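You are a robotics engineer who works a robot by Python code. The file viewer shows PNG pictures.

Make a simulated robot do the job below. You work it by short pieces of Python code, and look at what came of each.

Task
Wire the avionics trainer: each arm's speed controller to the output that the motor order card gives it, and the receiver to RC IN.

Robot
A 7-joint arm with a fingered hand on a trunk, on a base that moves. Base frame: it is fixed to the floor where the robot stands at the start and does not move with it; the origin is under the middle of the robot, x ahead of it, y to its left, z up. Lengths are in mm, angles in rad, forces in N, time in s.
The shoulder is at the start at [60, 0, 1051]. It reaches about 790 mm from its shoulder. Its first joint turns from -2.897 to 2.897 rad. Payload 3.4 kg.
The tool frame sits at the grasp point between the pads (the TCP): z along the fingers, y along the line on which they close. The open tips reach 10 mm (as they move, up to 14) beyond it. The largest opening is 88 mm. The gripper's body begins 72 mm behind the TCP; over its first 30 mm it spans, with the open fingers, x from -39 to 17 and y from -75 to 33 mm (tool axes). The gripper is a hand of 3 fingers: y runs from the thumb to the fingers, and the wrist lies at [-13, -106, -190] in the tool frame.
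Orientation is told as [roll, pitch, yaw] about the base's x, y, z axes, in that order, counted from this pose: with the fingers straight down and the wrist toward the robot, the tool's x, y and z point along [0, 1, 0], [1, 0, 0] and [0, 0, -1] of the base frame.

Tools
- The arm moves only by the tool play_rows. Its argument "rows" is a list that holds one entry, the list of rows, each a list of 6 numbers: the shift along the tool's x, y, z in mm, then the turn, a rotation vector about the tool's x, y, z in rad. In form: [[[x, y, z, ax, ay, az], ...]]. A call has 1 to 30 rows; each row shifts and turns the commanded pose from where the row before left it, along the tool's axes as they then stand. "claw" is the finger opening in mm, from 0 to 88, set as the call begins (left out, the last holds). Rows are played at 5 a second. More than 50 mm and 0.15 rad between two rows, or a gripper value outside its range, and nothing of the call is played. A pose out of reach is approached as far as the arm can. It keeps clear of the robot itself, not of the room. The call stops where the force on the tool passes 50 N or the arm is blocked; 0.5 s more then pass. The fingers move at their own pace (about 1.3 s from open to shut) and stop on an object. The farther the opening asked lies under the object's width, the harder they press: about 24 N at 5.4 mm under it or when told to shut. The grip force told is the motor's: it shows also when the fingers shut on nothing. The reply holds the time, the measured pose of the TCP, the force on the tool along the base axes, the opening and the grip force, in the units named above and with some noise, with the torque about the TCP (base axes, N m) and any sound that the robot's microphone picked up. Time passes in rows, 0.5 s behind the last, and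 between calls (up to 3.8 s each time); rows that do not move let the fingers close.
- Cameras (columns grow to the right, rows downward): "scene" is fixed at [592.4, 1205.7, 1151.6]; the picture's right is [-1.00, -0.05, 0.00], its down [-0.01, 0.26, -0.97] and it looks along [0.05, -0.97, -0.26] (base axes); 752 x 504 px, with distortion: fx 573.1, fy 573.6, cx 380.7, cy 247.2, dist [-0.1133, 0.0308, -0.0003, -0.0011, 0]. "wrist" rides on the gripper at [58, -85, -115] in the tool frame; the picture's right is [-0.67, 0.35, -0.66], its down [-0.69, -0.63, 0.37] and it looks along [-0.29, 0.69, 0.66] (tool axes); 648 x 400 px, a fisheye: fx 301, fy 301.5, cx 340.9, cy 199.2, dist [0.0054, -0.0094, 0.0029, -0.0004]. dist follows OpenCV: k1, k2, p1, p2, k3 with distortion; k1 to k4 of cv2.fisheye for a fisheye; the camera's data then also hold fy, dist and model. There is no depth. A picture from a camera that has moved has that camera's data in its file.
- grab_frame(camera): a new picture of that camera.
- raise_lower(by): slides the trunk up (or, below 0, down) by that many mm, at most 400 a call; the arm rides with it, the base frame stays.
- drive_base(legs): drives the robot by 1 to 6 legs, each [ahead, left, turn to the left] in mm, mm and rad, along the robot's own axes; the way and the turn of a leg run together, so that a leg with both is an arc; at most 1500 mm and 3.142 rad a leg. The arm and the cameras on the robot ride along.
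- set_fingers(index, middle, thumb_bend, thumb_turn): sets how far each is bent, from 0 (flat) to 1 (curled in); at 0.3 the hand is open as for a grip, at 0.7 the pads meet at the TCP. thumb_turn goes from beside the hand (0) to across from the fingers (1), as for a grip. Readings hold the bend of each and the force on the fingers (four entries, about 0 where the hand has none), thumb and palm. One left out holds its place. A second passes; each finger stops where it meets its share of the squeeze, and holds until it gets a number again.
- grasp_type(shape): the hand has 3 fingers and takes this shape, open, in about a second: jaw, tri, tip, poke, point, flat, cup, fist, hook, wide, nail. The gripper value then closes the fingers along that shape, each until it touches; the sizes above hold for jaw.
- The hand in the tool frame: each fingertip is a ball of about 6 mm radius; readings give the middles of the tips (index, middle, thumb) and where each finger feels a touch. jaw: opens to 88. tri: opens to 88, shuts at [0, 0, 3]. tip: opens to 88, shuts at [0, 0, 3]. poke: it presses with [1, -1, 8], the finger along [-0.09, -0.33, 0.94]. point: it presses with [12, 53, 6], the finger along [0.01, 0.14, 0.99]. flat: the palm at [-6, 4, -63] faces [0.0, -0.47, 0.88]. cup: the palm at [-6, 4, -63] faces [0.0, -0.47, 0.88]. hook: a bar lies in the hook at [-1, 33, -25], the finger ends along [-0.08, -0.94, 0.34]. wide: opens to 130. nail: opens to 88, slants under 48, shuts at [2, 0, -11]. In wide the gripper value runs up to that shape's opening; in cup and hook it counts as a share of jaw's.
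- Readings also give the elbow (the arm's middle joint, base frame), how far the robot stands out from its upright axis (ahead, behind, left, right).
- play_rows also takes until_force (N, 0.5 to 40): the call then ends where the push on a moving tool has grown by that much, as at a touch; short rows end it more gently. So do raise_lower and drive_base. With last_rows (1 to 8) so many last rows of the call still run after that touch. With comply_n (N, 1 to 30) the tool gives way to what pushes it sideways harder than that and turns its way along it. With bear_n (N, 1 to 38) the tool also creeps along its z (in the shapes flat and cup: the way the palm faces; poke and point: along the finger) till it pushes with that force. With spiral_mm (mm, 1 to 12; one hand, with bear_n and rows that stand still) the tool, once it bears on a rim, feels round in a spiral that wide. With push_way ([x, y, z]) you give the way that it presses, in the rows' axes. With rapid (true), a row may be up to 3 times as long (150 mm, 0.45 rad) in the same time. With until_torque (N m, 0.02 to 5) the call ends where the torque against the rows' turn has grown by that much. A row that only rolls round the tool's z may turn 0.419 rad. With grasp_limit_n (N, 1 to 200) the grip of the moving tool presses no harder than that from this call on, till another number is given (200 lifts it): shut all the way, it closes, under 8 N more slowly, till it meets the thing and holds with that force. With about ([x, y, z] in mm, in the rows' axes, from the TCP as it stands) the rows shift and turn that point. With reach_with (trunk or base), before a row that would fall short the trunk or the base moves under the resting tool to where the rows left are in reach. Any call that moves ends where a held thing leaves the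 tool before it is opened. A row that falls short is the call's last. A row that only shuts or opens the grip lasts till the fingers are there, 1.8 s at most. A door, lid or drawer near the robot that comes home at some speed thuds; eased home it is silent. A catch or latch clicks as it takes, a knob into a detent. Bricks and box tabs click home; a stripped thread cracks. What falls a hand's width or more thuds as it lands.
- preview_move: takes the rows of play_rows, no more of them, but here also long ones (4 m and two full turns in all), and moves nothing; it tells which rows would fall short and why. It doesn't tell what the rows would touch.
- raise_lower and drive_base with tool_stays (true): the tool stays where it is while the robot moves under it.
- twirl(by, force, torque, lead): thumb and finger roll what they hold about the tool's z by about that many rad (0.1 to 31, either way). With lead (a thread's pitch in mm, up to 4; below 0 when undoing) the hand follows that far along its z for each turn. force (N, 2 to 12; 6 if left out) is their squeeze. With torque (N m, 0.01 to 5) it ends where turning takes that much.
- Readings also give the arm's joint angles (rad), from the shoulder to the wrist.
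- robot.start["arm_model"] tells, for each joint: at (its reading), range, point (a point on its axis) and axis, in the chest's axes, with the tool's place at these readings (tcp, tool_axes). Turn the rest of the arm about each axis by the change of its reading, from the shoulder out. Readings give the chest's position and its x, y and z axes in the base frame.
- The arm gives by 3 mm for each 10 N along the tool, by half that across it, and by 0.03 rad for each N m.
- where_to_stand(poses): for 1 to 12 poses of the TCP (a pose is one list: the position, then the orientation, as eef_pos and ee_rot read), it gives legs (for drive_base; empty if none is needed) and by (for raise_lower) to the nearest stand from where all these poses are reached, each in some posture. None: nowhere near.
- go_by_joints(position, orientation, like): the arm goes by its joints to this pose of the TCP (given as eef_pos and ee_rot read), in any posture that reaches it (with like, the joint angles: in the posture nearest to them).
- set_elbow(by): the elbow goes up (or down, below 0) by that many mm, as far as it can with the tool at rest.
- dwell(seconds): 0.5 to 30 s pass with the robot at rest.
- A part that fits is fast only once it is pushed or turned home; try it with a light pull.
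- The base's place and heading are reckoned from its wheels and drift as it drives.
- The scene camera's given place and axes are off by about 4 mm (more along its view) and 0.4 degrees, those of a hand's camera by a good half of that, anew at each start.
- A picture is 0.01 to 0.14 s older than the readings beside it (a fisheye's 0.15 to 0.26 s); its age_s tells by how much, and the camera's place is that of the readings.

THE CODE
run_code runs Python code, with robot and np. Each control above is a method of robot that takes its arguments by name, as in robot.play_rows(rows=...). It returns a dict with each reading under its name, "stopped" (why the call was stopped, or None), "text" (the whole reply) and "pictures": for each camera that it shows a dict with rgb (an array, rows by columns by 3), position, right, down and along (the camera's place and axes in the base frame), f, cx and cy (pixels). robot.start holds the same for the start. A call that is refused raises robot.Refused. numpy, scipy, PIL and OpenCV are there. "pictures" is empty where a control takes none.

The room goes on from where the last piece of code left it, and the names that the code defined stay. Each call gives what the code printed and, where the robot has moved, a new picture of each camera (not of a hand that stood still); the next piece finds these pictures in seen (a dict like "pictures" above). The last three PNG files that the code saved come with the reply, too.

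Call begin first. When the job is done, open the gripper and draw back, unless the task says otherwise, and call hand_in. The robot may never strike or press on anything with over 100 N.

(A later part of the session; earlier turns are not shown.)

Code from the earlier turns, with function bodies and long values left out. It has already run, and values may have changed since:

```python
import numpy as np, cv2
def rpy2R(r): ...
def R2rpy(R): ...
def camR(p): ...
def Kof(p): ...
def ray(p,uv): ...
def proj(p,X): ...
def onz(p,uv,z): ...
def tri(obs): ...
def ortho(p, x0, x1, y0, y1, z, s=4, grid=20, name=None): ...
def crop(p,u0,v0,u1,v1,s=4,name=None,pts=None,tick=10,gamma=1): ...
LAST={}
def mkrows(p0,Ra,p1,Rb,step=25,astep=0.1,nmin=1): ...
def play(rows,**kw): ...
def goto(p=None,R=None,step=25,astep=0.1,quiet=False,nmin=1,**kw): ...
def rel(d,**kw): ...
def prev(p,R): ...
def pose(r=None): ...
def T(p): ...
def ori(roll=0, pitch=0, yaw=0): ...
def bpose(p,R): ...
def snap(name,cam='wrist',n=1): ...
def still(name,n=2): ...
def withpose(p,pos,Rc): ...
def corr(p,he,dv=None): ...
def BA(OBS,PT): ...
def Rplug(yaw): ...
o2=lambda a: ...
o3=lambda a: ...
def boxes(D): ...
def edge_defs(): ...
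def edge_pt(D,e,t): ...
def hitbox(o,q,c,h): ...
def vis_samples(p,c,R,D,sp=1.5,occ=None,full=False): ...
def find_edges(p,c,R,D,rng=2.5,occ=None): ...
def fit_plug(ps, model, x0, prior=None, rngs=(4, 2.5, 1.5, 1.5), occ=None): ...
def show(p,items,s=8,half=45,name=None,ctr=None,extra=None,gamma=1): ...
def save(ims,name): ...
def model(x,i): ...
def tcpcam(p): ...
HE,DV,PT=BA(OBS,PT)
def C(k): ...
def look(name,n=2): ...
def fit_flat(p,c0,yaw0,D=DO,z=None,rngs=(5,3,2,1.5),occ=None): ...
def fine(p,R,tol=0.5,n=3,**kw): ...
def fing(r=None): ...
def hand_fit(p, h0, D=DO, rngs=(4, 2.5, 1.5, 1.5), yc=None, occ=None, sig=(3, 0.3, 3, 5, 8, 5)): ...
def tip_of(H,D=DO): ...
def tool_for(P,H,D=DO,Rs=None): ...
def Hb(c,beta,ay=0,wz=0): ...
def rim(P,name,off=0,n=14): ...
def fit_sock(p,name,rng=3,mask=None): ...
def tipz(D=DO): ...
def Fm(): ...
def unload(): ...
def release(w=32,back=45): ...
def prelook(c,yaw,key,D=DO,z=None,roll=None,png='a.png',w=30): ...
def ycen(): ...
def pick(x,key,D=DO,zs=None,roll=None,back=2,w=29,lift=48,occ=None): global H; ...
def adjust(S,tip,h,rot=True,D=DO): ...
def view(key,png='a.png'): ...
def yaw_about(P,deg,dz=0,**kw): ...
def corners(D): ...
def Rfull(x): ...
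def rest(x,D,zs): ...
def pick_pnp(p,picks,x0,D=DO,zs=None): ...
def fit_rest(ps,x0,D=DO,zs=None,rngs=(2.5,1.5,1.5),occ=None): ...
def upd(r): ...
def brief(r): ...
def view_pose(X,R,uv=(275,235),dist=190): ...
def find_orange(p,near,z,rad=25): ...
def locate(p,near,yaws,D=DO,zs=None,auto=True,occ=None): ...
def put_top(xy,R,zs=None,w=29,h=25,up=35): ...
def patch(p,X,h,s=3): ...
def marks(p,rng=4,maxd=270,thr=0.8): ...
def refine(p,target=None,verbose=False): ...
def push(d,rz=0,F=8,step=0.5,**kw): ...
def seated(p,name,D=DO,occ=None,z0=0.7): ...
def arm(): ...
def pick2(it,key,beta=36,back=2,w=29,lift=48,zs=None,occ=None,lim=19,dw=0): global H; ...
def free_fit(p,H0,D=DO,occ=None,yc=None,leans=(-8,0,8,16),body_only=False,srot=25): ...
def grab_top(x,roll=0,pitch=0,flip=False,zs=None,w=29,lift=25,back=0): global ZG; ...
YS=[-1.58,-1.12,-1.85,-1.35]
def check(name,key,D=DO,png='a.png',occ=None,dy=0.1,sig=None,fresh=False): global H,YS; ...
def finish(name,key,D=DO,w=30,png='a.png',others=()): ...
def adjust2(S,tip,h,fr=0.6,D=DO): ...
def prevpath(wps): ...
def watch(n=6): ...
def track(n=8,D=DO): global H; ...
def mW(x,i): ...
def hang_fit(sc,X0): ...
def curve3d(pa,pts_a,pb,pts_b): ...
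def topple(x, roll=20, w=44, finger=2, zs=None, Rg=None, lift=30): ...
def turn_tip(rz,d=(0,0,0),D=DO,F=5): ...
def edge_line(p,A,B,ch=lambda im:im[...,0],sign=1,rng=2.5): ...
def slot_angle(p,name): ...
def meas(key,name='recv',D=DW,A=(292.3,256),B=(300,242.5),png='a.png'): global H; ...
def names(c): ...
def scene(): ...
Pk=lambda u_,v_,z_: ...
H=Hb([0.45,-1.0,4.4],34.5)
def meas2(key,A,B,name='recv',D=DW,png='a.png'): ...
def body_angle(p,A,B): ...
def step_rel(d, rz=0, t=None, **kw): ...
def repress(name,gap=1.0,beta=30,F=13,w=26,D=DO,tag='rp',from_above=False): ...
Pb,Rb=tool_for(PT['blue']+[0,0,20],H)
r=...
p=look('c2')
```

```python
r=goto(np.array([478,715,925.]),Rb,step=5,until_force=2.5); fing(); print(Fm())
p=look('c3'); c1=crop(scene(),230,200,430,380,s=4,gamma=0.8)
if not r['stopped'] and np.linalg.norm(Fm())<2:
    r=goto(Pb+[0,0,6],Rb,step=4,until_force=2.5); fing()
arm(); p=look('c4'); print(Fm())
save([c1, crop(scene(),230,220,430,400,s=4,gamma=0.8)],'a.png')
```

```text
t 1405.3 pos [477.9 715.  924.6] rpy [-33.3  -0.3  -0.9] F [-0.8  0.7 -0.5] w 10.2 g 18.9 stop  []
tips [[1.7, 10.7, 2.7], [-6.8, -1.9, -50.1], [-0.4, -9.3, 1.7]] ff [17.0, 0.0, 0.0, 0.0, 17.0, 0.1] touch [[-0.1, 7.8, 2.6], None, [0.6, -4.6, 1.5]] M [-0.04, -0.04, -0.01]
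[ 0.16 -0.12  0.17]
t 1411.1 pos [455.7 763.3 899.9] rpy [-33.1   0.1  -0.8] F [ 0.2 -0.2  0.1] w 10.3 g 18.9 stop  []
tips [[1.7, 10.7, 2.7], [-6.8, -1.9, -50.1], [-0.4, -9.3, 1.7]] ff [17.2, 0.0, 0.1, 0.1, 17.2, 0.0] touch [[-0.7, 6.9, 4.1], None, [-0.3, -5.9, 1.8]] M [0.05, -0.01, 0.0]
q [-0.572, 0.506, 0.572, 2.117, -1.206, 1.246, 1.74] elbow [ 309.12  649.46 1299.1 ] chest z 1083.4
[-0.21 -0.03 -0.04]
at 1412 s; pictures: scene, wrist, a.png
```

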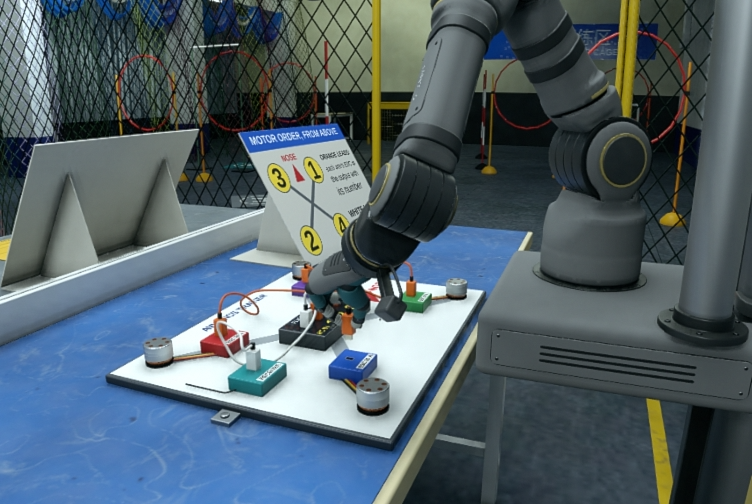

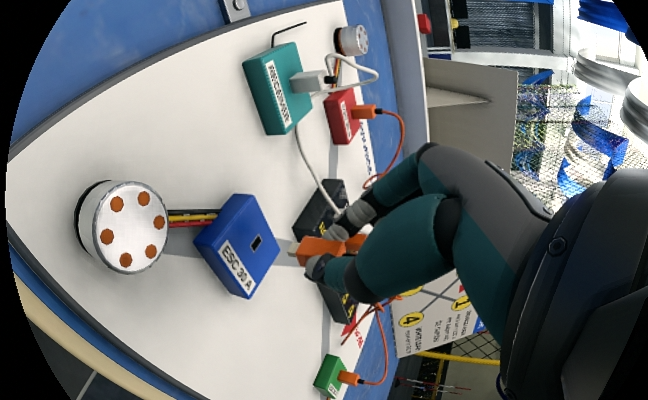

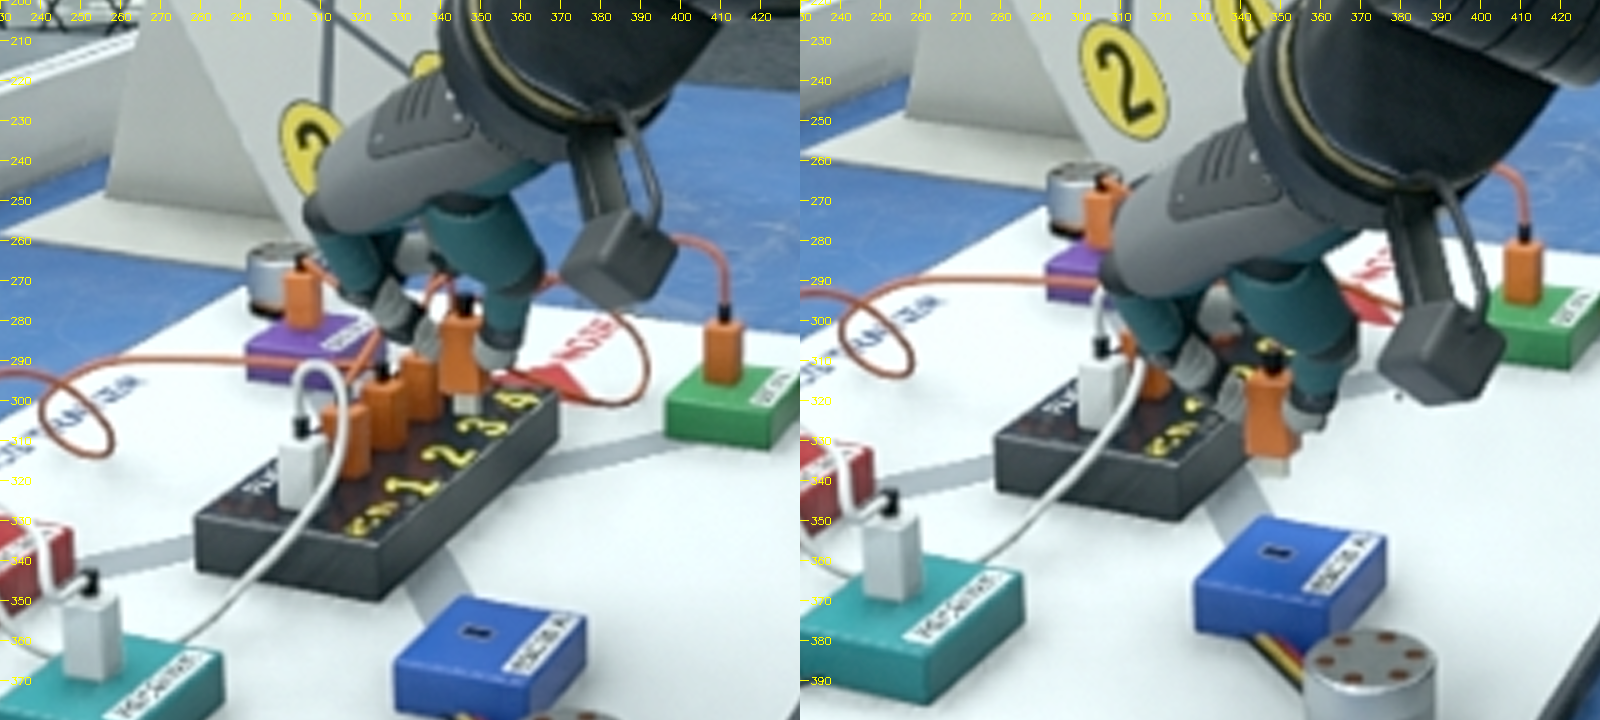

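```python
S,tip=check('blue','b1',fresh=True)
```

```text
refine marks 4 d [-0.27  0.32 -0.55] [-0.01  0.03  0.04]
hand fit [ 0.09  0.   -0.42  0.05  2.77 -0.09] (56, 0.39) c [0.76 0.38 4.32] beta 35.9 a_y -0.1 w [0. 1. 0.] tip [11.94  0.35 19.74]
yc 0.38 TIP-SOCKET [-0.16  1.7  25.95] CENTRE [-0.11  0.75] rot err [2.87 0.14 0.12]
at 1414 s; pictures: scene, wrist, a.png
```

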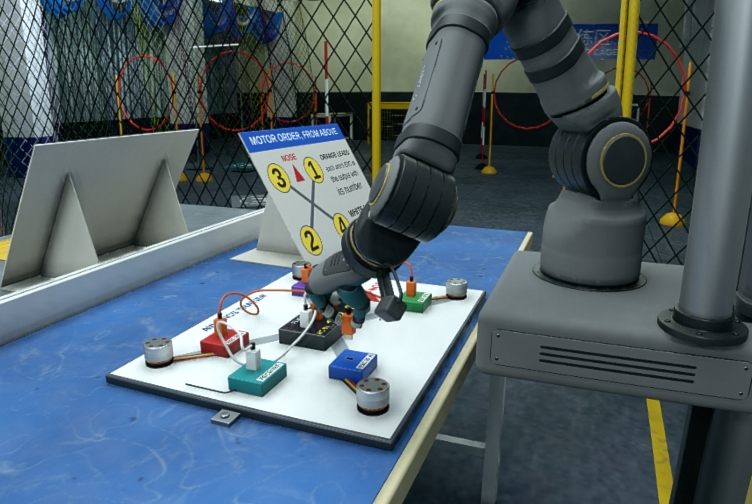

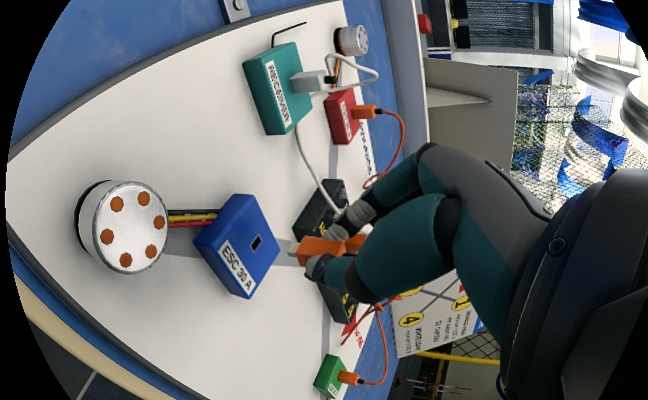

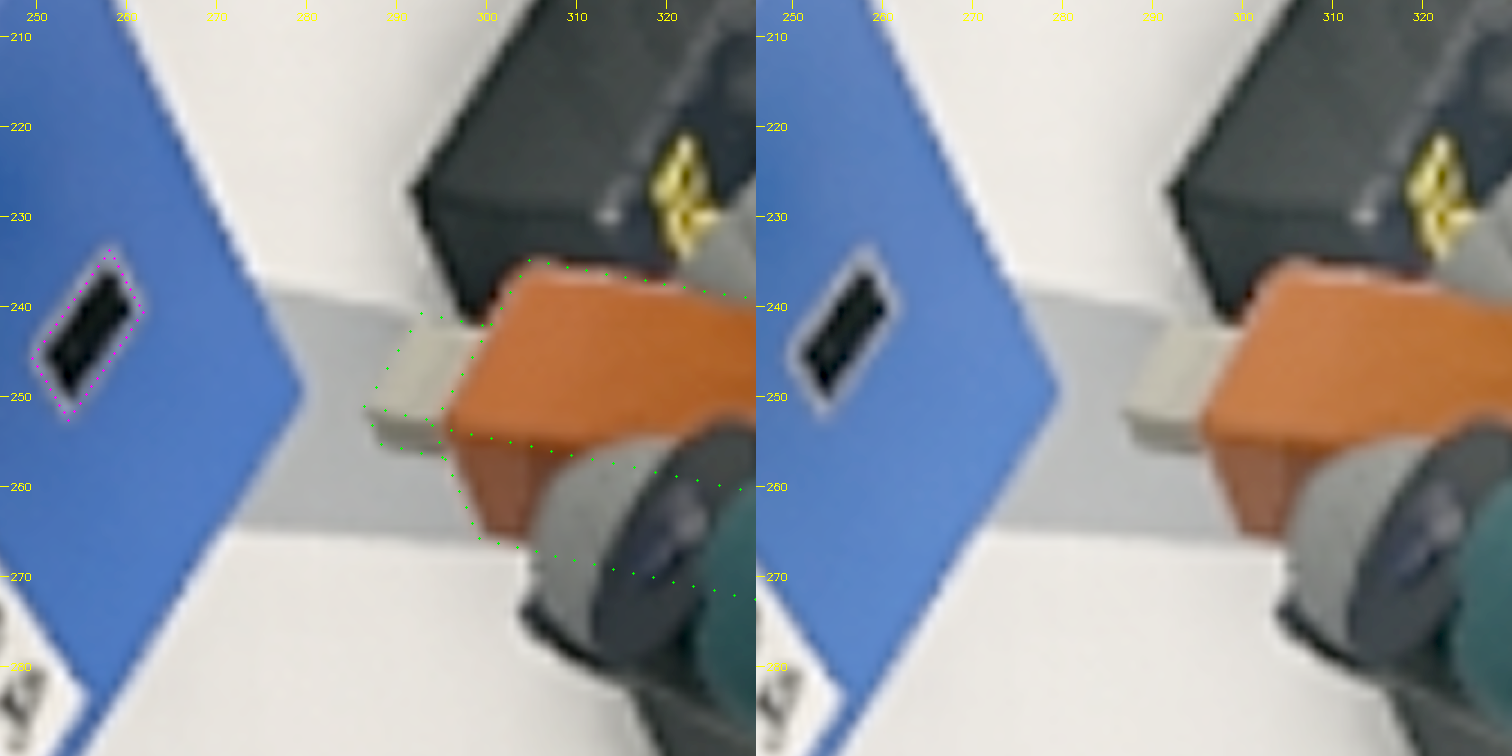

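```python
r=adjust2(S,tip,7,0.6); 
S,tip=check('blue','b2'); print(YS); fing()
```

```text
t 1415.0 pos [455.2 760.9 881.5] rpy [-35.   -0.3  -0.9] F [-0.6  0.2 -0.2] w 10.3 g 19.1 stop  []
refine marks 4 d [-0.48 -0.01 -0.76] [-0.05  0.09  0.07]
hand fit [ 0.03  0.   -0.03  0.07  0.14 -0.44] (59, 0.28) c [0.75 0.43 4.36] beta 36.1 a_y -0.3 w [0.01 1.   0.  ] tip [11.97  0.33 19.76]
yc 0.43 TIP-SOCKET [-0.89 -1.69  7.15] CENTRE [-0.88 -2.05] rot err [1.07 0.04 0.31]
[0.40000000000000036, 0.20000000000000018, 0.25, 0.25, 0.5, 0.40000000000000036]
tips [[1.7, 10.7, 2.7], [-6.8, -1.9, -50.1], [-0.4, -9.3, 1.7]] ff [17.1, 0.1, 0.1, 0.0, 17.1, 0.0] touch [[0.8, 6.4, 3.3], None, [0.7, -5.6, 2.5]] M [0.05, 0.0, -0.07]
at 1417 s; pictures: scene, wrist, a.png
```

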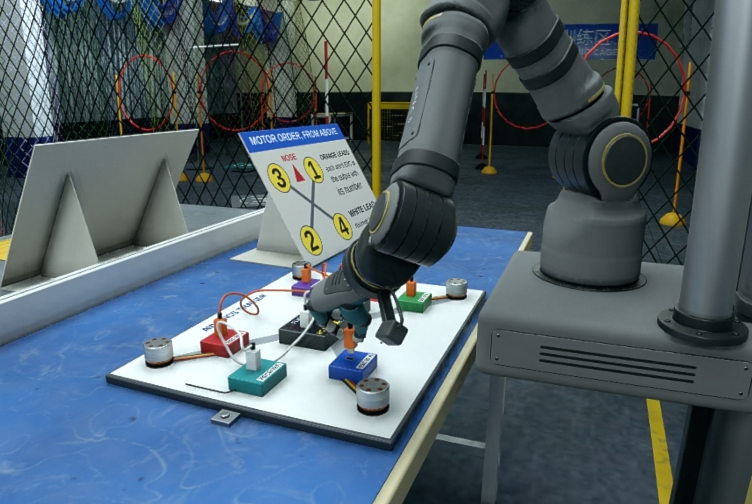

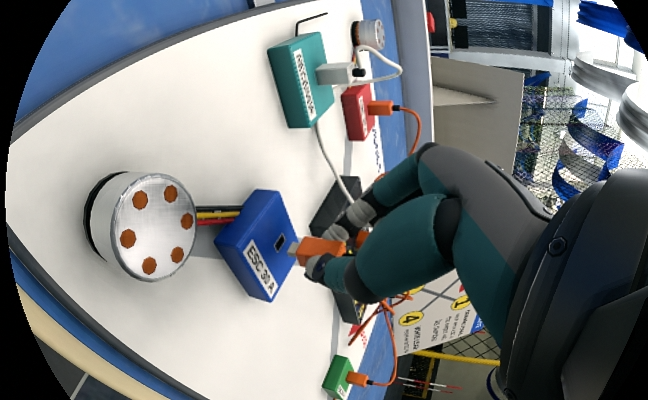

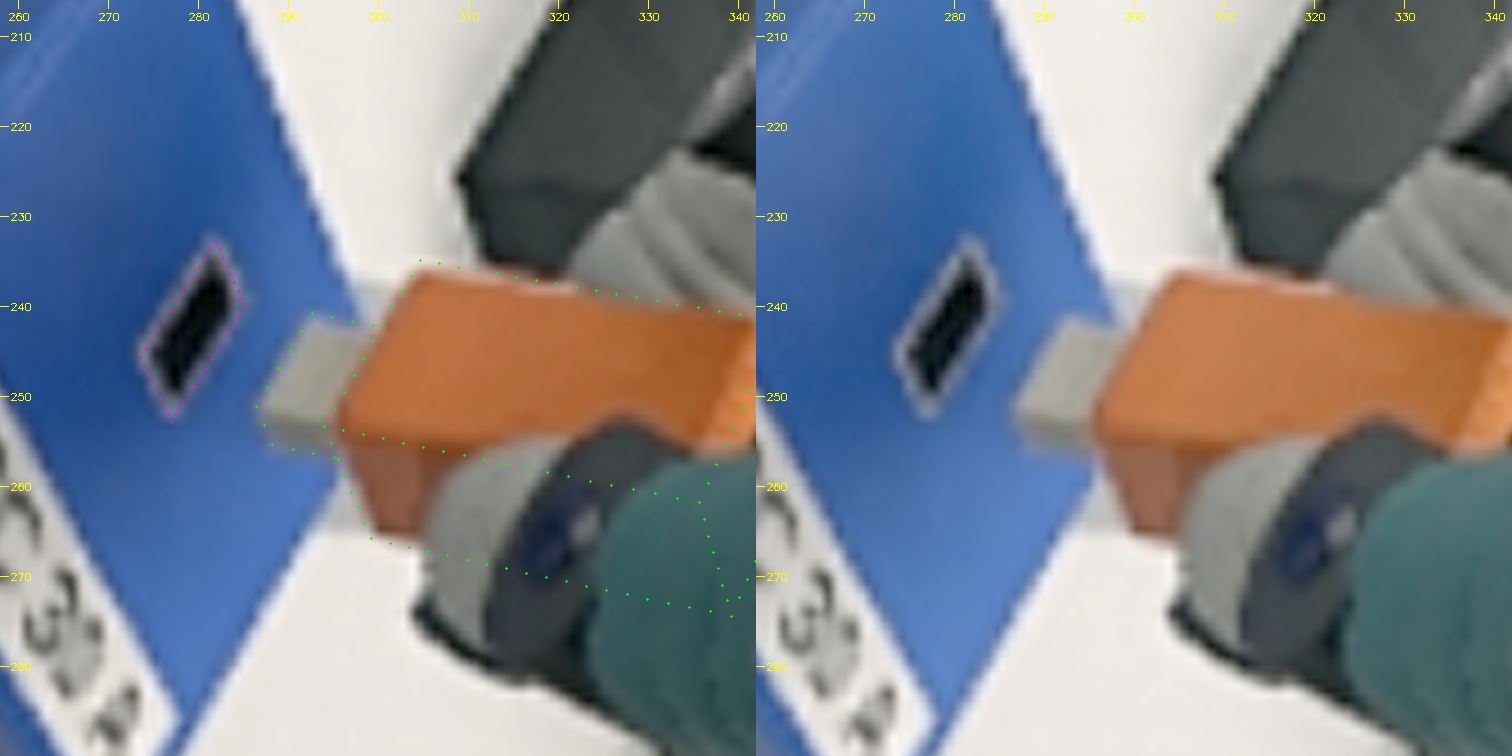

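```python
r=adjust2(S,tip,4,0.5); 
S,tip=check('blue','b3'); fing()
```

```text
t 1417.4 pos [455.7 763.4 878.2] rpy [-35.6   0.1  -0.9] F [ 0.6  0.6 -0.2] w 10.3 g 19.4 stop  []
refine marks 4 d [-0.08 -0.38 -0.41] [-0.07  0.1   0.06]
hand fit [-0.01  0.   -0.14  0.1  -0.08 -0.54] (56, 0.34) c [0.76 0.42 4.2 ] beta 36.0 a_y -0.4 w [0.01 1.   0.  ] tip [11.95  0.29 19.61]
yc 0.42 TIP-SOCKET [-0.29  0.11  4.45] CENTRE [-0.11 -0.02] rot err [0.41 0.55 0.42]
tips [[1.7, 10.7, 2.7], [-6.8, -1.9, -50.1], [-0.4, -9.3, 1.7]] ff [17.2, 0.0, 0.0, 0.0, 17.1, 0.1] touch [[0.6, 7.7, 3.4], None, [-0.3, -6.0, 2.7]] M [0.0, -0.03, 0.0]
at 1419 s; pictures: scene, wrist, a.png
```

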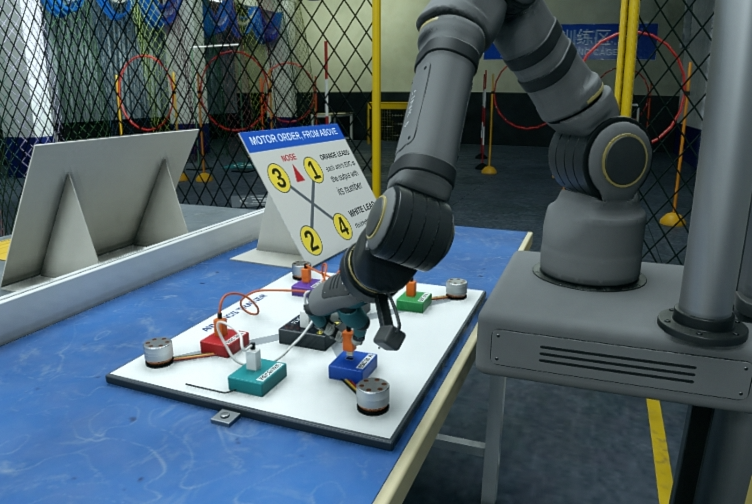

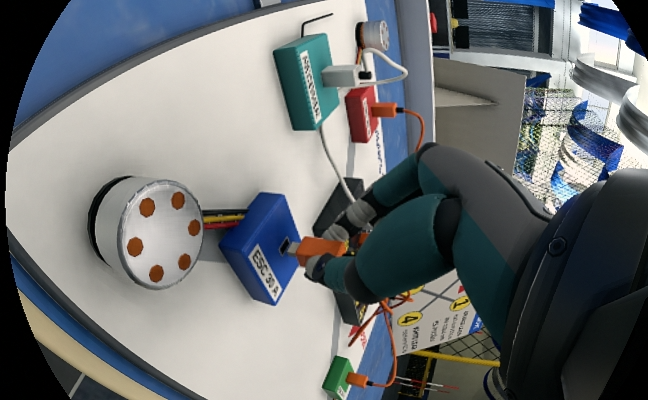

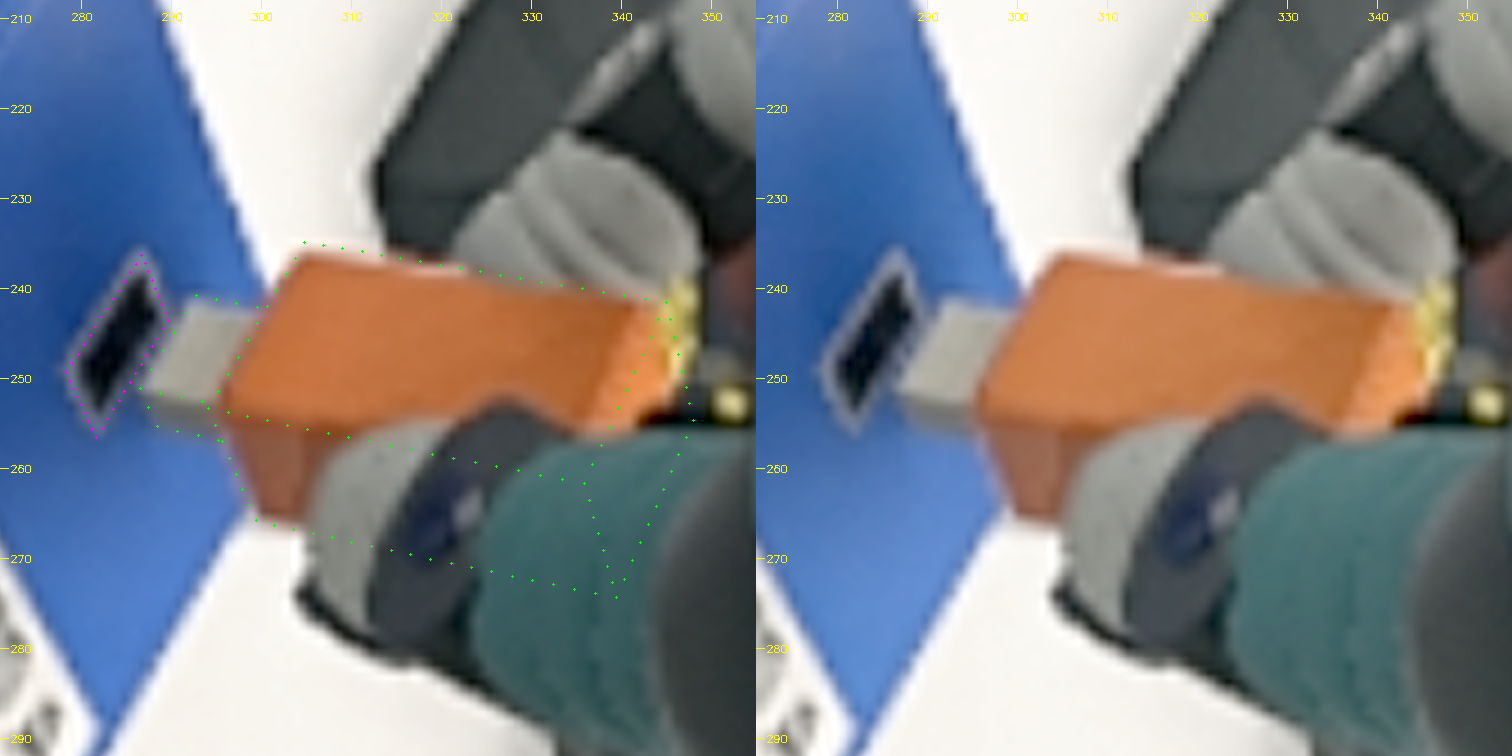

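```python
r=adjust2(S+[0.15,0.15,0],tip,2,0.0); 
S,tip=check('blue','b4'); fing()
```

```text
t 1419.9 pos [456.2 762.6 875.4] rpy [-35.5   0.1  -0.9] F [ 0.8  0.1 -0.2] w 10.3 g 19.0 stop  []
refine marks 4 d [-0.51  0.19 -0.27] [-0.04  0.07  0.07]
hand fit [ 0.1  -0.   -0.02  0.1   2.12 -1.08] (57, 0.44) c [0.95 0.27 3.97] beta 38.1 a_y -0.7 w [0.02 1.   0.  ] tip [12.71  0.03 18.96]
yc 0.27 TIP-SOCKET [0.02 1.27 1.88] CENTRE [0.29 0.42] rot err [2.56 0.8  0.87]
tips [[1.7, 10.7, 2.7], [-6.8, -1.9, -50.1], [-0.4, -9.3, 1.7]] ff [17.1, 0.0, 0.0, 0.0, 17.2, 0.0] touch [[-0.8, 7.4, 3.6], None, [0.5, -7.2, 2.7]] M [-0.02, 0.0, 0.01]
at 1421 s; pictures: scene, wrist, a.png
```

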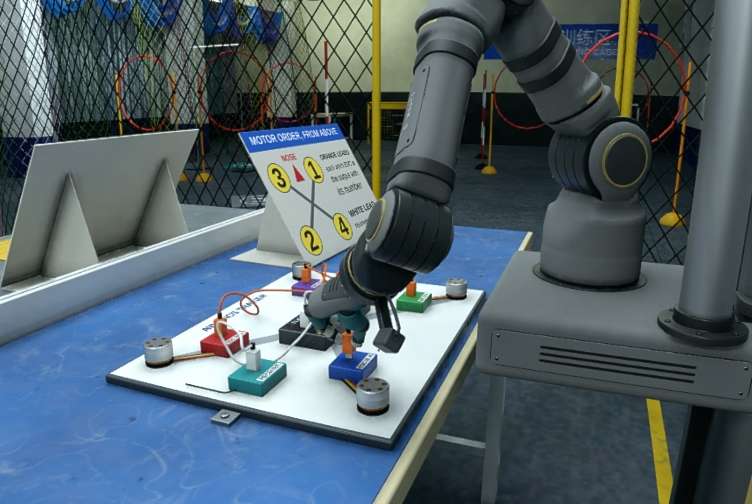

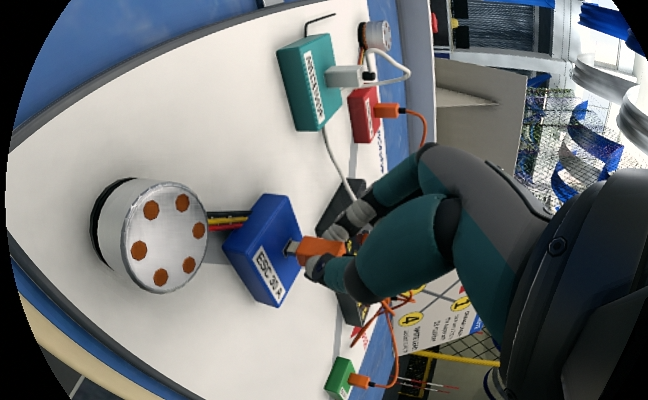

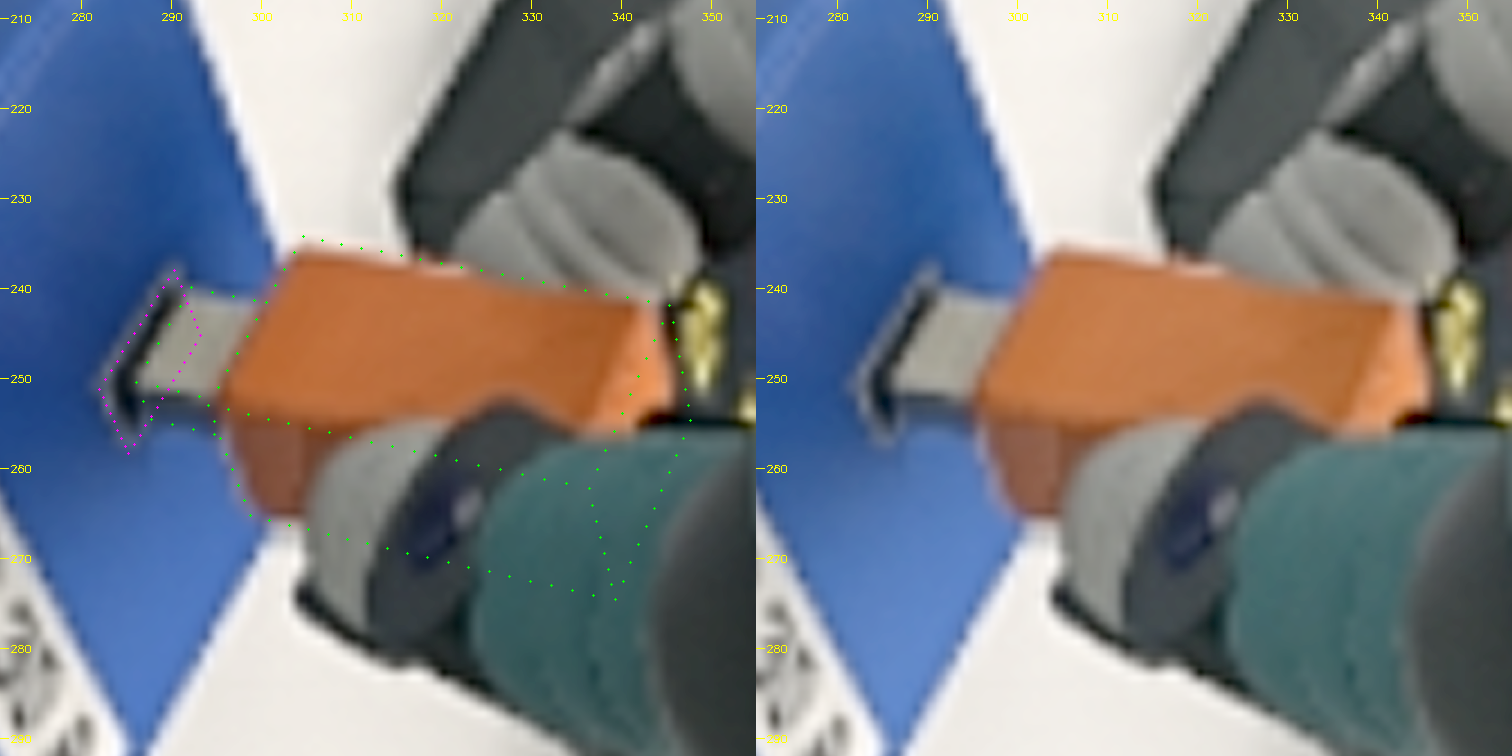

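```python
S,tip=check('blue','b5'); fing(); print(Fm())
```

```text
refine marks 4 d [-0.5   0.18 -0.27] [-0.04  0.07  0.07]
hand fit [-0.02 -0.   -0.02  0.09  0.05 -1.03] (57, 0.44) c [1.04 0.12 3.75] beta 38.2 a_y -0.7 w [0.02 1.   0.  ] tip [12.8  -0.12 18.73]
yc 0.12 TIP-SOCKET [-0.12  1.47  2.01] CENTRE [0.15 0.61] rot err [2.61 0.78 0.82]
tips [[1.7, 10.7, 2.7], [-6.8, -1.9, -50.1], [-0.4, -9.3, 1.7]] ff [17.2, 0.0, 0.1, 0.0, 17.2, 0.0] touch [[-0.2, 6.6, 3.8], None, [0.5, -6.6, 1.7]] M [-0.02, 0.02, 0.02]
[0.3  0.11 0.03]
at 1423 s; pictures: scene, wrist, a.png
```

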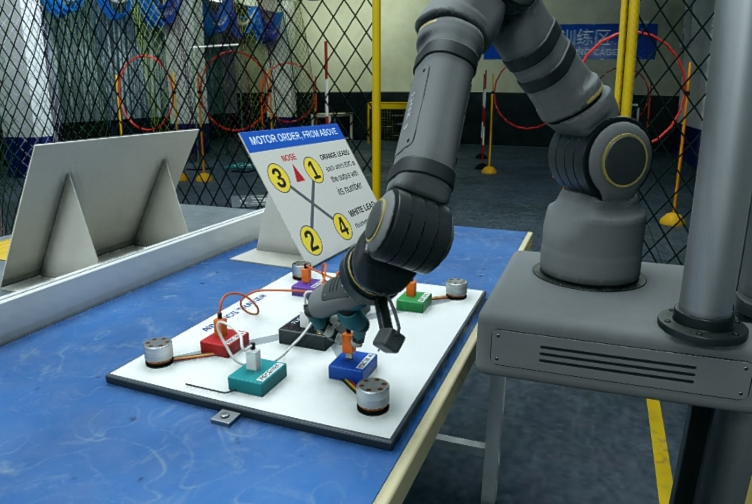

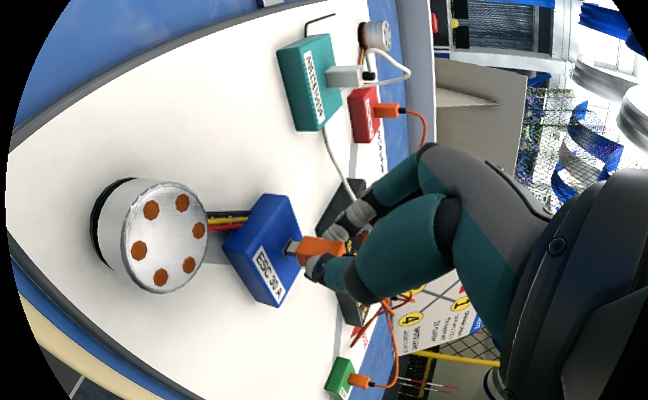

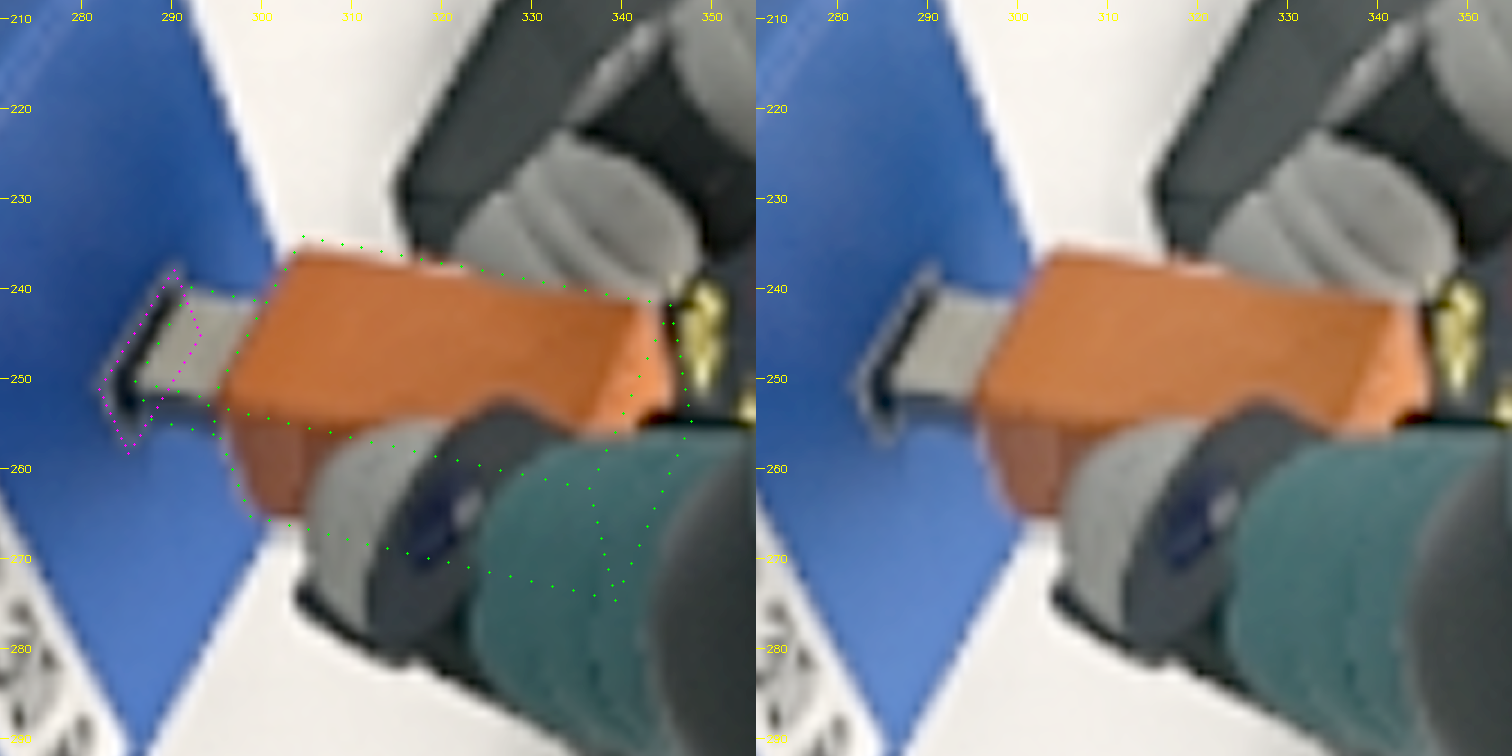

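```python
step_rel([0,-0.8,0],0,tip_of(H)) if False else None
r=adjust2(S+[0,0.55,0],tip,1.6,0.0)
S,tip=check('blue','b6'); fing()
```

```text
(d, rz=0, t=None, **kw)
t 1424.0 pos [456.6 762.8 875.4] rpy [-35.5   0.1  -0.9] F [-1.1  0.4  0.1] w 9.8 g 19.1 stop  []
refine marks 4 d [-0.92 -0.17 -0.21] [-0.04  0.07  0.06]
hand fit [-0.33  0.    1.38  0.05  1.04 -0.  ] (59, 0.32) c [0.75 0.04 5.03] beta 39.2 a_y -0.0 w [0. 1. 0.] tip [12.79  0.03 19.79]
yc 0.04 TIP-SOCKET [0.33 0.2  0.82] CENTRE [ 0.36 -1.  ] rot err [3.63 0.12 0.  ]
tips [[0.7, 9.1, 3.0], [-6.8, -1.9, -50.1], [0.6, -11.3, 2.0]] ff [16.7, 0.0, 0.0, 0.1, 16.6, 0.0] touch [[1.2, 7.1, 3.2], None, [0.3, -6.8, 2.3]] M [-0.01, 0.03, 0.01]
at 1426 s; pictures: scene, wrist, a.png
```

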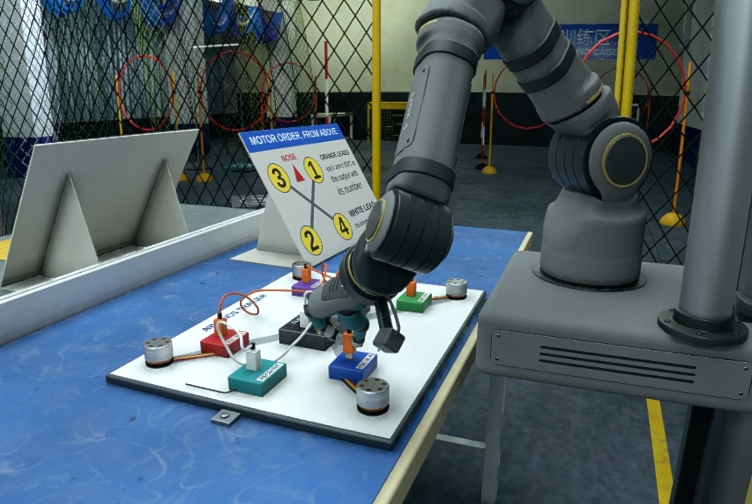

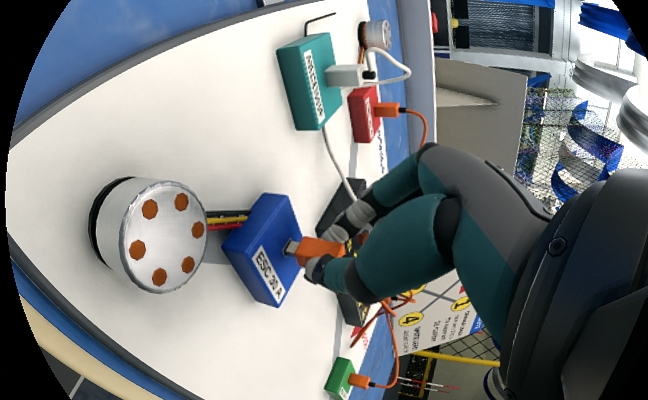

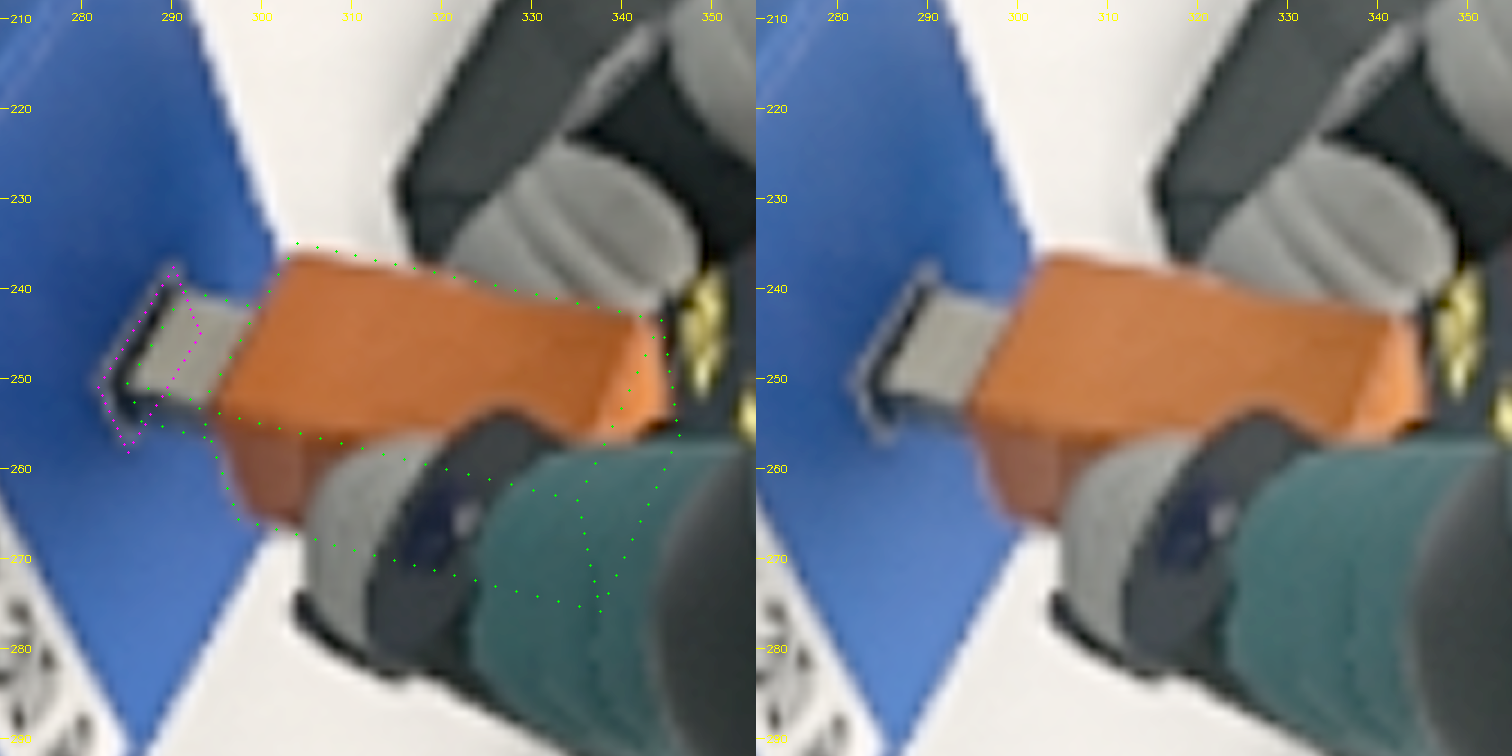

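```python
print(Fm())
r=push([0,0,-8],F=4)
S,tip=check('blue','b7'); fing(); print(Fm())
```

```text
[-0.21  0.77  0.17]
t 1429.1 pos [457.4 762.8 872.7] rpy [-35.5   0.1  -0.9] F [0.  0.9 1.6] w 10.1 g 19.4 stop stopped in row 13: the force on the tool changed by as much  []
tips [[1.4, 10.4, 3.1], [-6.8, -1.9, -50.1], [0.6, -11.3, 2.0]] ff [17.5, 0.0, 0.0, 0.0, 17.3, 0.0] touch [[0.7, 7.1, 2.9], None, [0.1, -7.2, 2.2]] M [0.0, 0.01, -0.04]
refine marks 3 d [-1.31  0.12 -0.29] [-0.03  0.05  0.05]
hand fit [ 0.26  0.   -0.25 -0.14 -6.14  4.43] (59, 0.32) c [0.95 0.13 4.9 ] beta 33.0 a_y 2.7 w [-0.08  1.   -0.01] tip [11.31  1.04 20.86]
yc 0.13 TIP-SOCKET [ 1.25 -1.04 -1.68] CENTRE [ 0.39 -0.17] rot err [-2.54 -2.65 -3.4 ]
tips [[1.4, 10.4, 3.1], [-6.8, -1.9, -50.1], [0.6, -11.3, 2.0]] ff [17.7, 0.0, 0.0, 0.0, 17.3, 0.1] touch [[1.0, 7.2, 3.8], None, [0.0, -6.6, 1.3]] M [-0.02, -0.03, -0.04]
[0.38 0.24 1.33]
at 1431 s; pictures: scene, wrist, a.png
```

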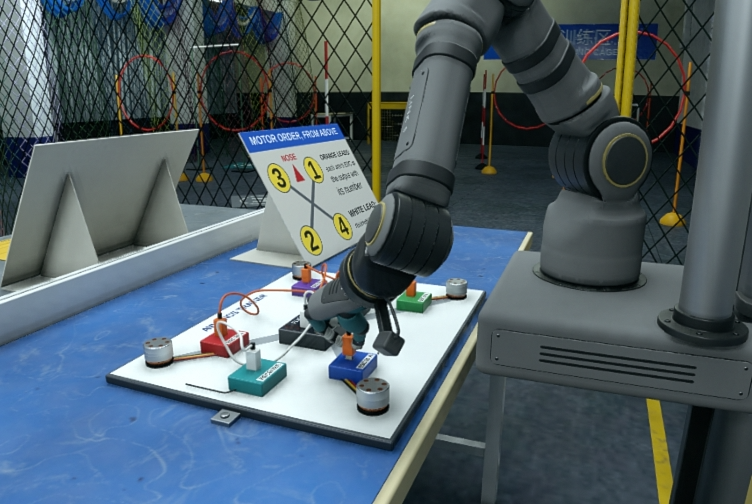

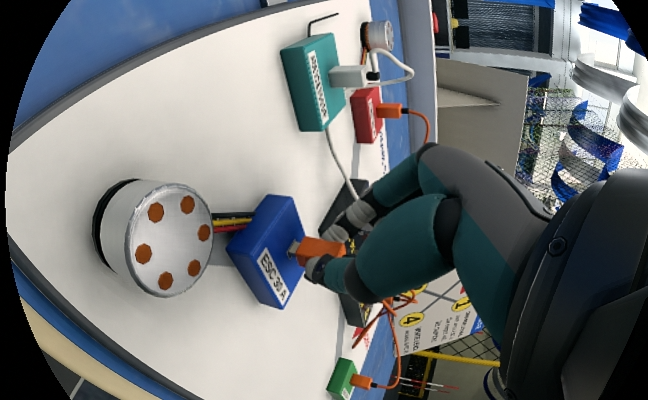

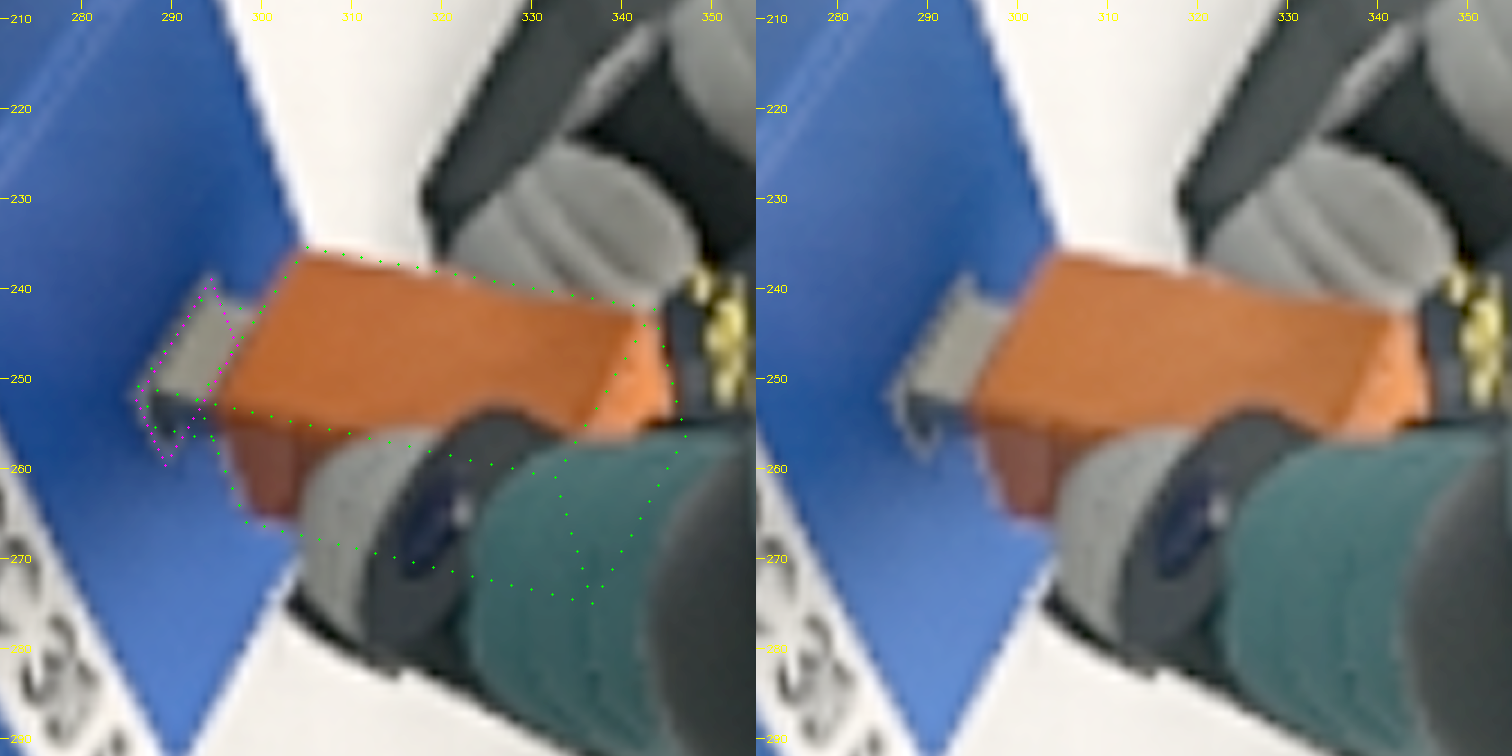

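```python
r=step_rel([-0.6,0,0]); brief(r); print(Fm())
_,Rc=pose(); dn=list(Rc.T@np.array([0,0,-0.5]))+[0,0,0]
r=play([dn]*20,until_force=8); brief(r); fing(); print(r.get('heard'), r['text'][-300:])
p=look('b8'); save([crop(p,271,208,355,292,s=9,gamma=0.7)],'a.png'); print(Fm())
```

```text
t 1431.8 pos [456.1 762.1 871.8] rpy [-35.5   0.1  -0.9] F [ 0.6 -0.  -1.1] w 10.1 g 19.0 stop  []
[ 0.11  0.68 -0.16]
t 1435.3 pos [456.2 762.7 870.4] rpy [-35.5   0.1  -0.9] F [0.4 0.8 4.7] w 10.1 g 19.3 stop stopped in row 12: the force on the tool changed by as much  []
tips [[1.4, 10.4, 3.1], [-6.8, -1.9, -50.1], [0.6, -11.3, 2.0]] ff [17.7, 0.0, 0.0, 0.0, 18.0, 0.2] touch [[-0.4, 7.5, 2.8], None, [-0.2, -7.5, 1.5]] M [0.02, 0.01, 0.02]
None 277.0, 373.0, 281.0]
chest position: [294.7, 489.9, 1083.3]
chest axes: [[0.9479, -0.3187, 0.0007], [0.3187, 0.9479, -0.0011], [-0.0003, 0.0012, 1.0]]
stopped in row 12: the force on the tool changed by as much as was asked; the commanded pose now lies on the row's line, as far along as the tool got
[1.23 0.72 2.82]
at 1436 s; pictures: scene, wrist, a.png
```

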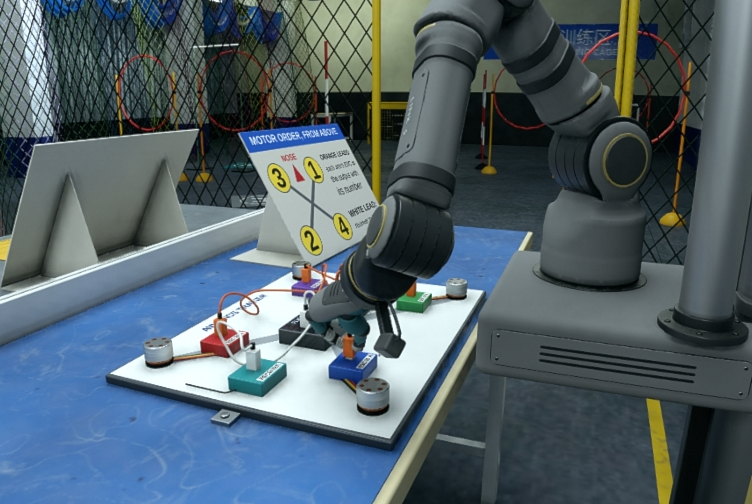

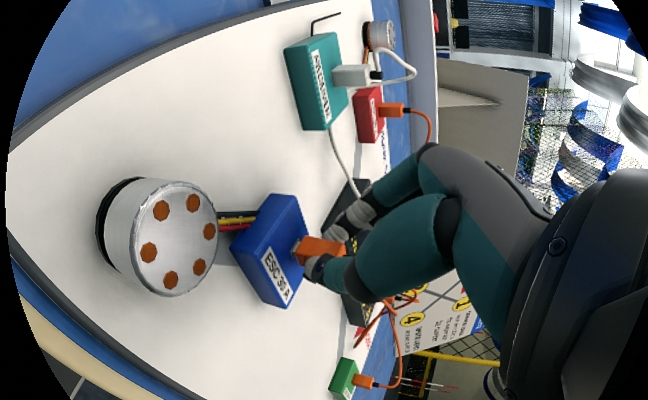

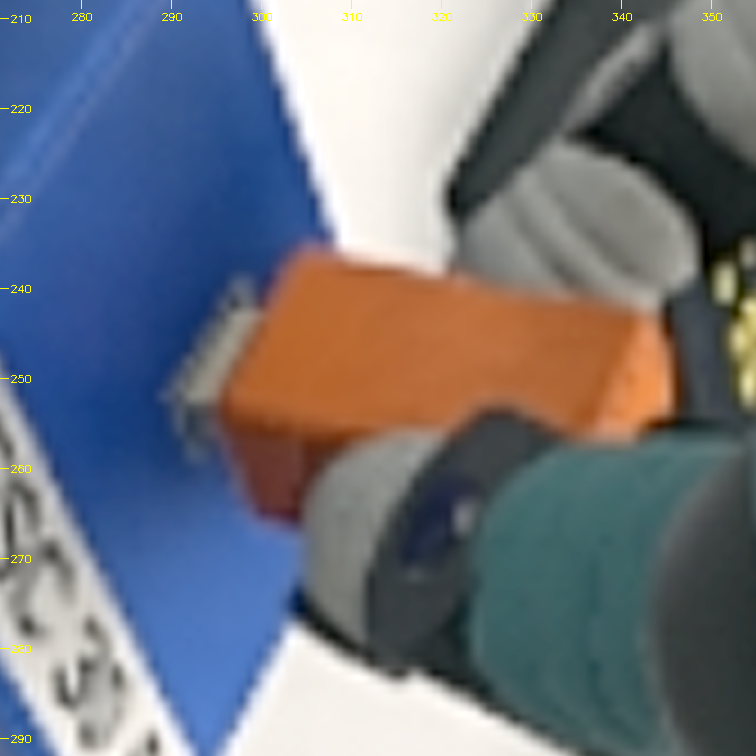

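```python
_,Rc=pose(); dn=list(Rc.T@np.array([0,0,-0.5]))+[0,0,0]
r=play([dn]*22,until_force=9.5); brief(r); fing(); print(r.get('heard'))
p=look('b9'); save([crop(p,271,208,355,292,s=9,gamma=0.7)],'a.png'); print(Fm())
```

```text
t 1440.4 pos [455.7 764.3 865.4] rpy [-35.5  -0.1  -0.9] F [-0.3  0.7  4.1] w 10.1 g 19.1 stop stopped in row 18: the force on the tool changed by as much  ['heard: snap']
tips [[1.4, 10.4, 3.1], [-6.8, -1.9, -50.1], [-0.8, -10.9, 1.6]] ff [17.8, 0.0, 0.0, 0.1, 18.3, 0.0] touch [[1.2, 7.5, 3.3], None, [-0.3, -6.7, 2.4]] M [0.04, 0.03, -0.02]
snap
[-1.11  2.69  4.57]
at 1441 s; pictures: scene, wrist, a.png
```

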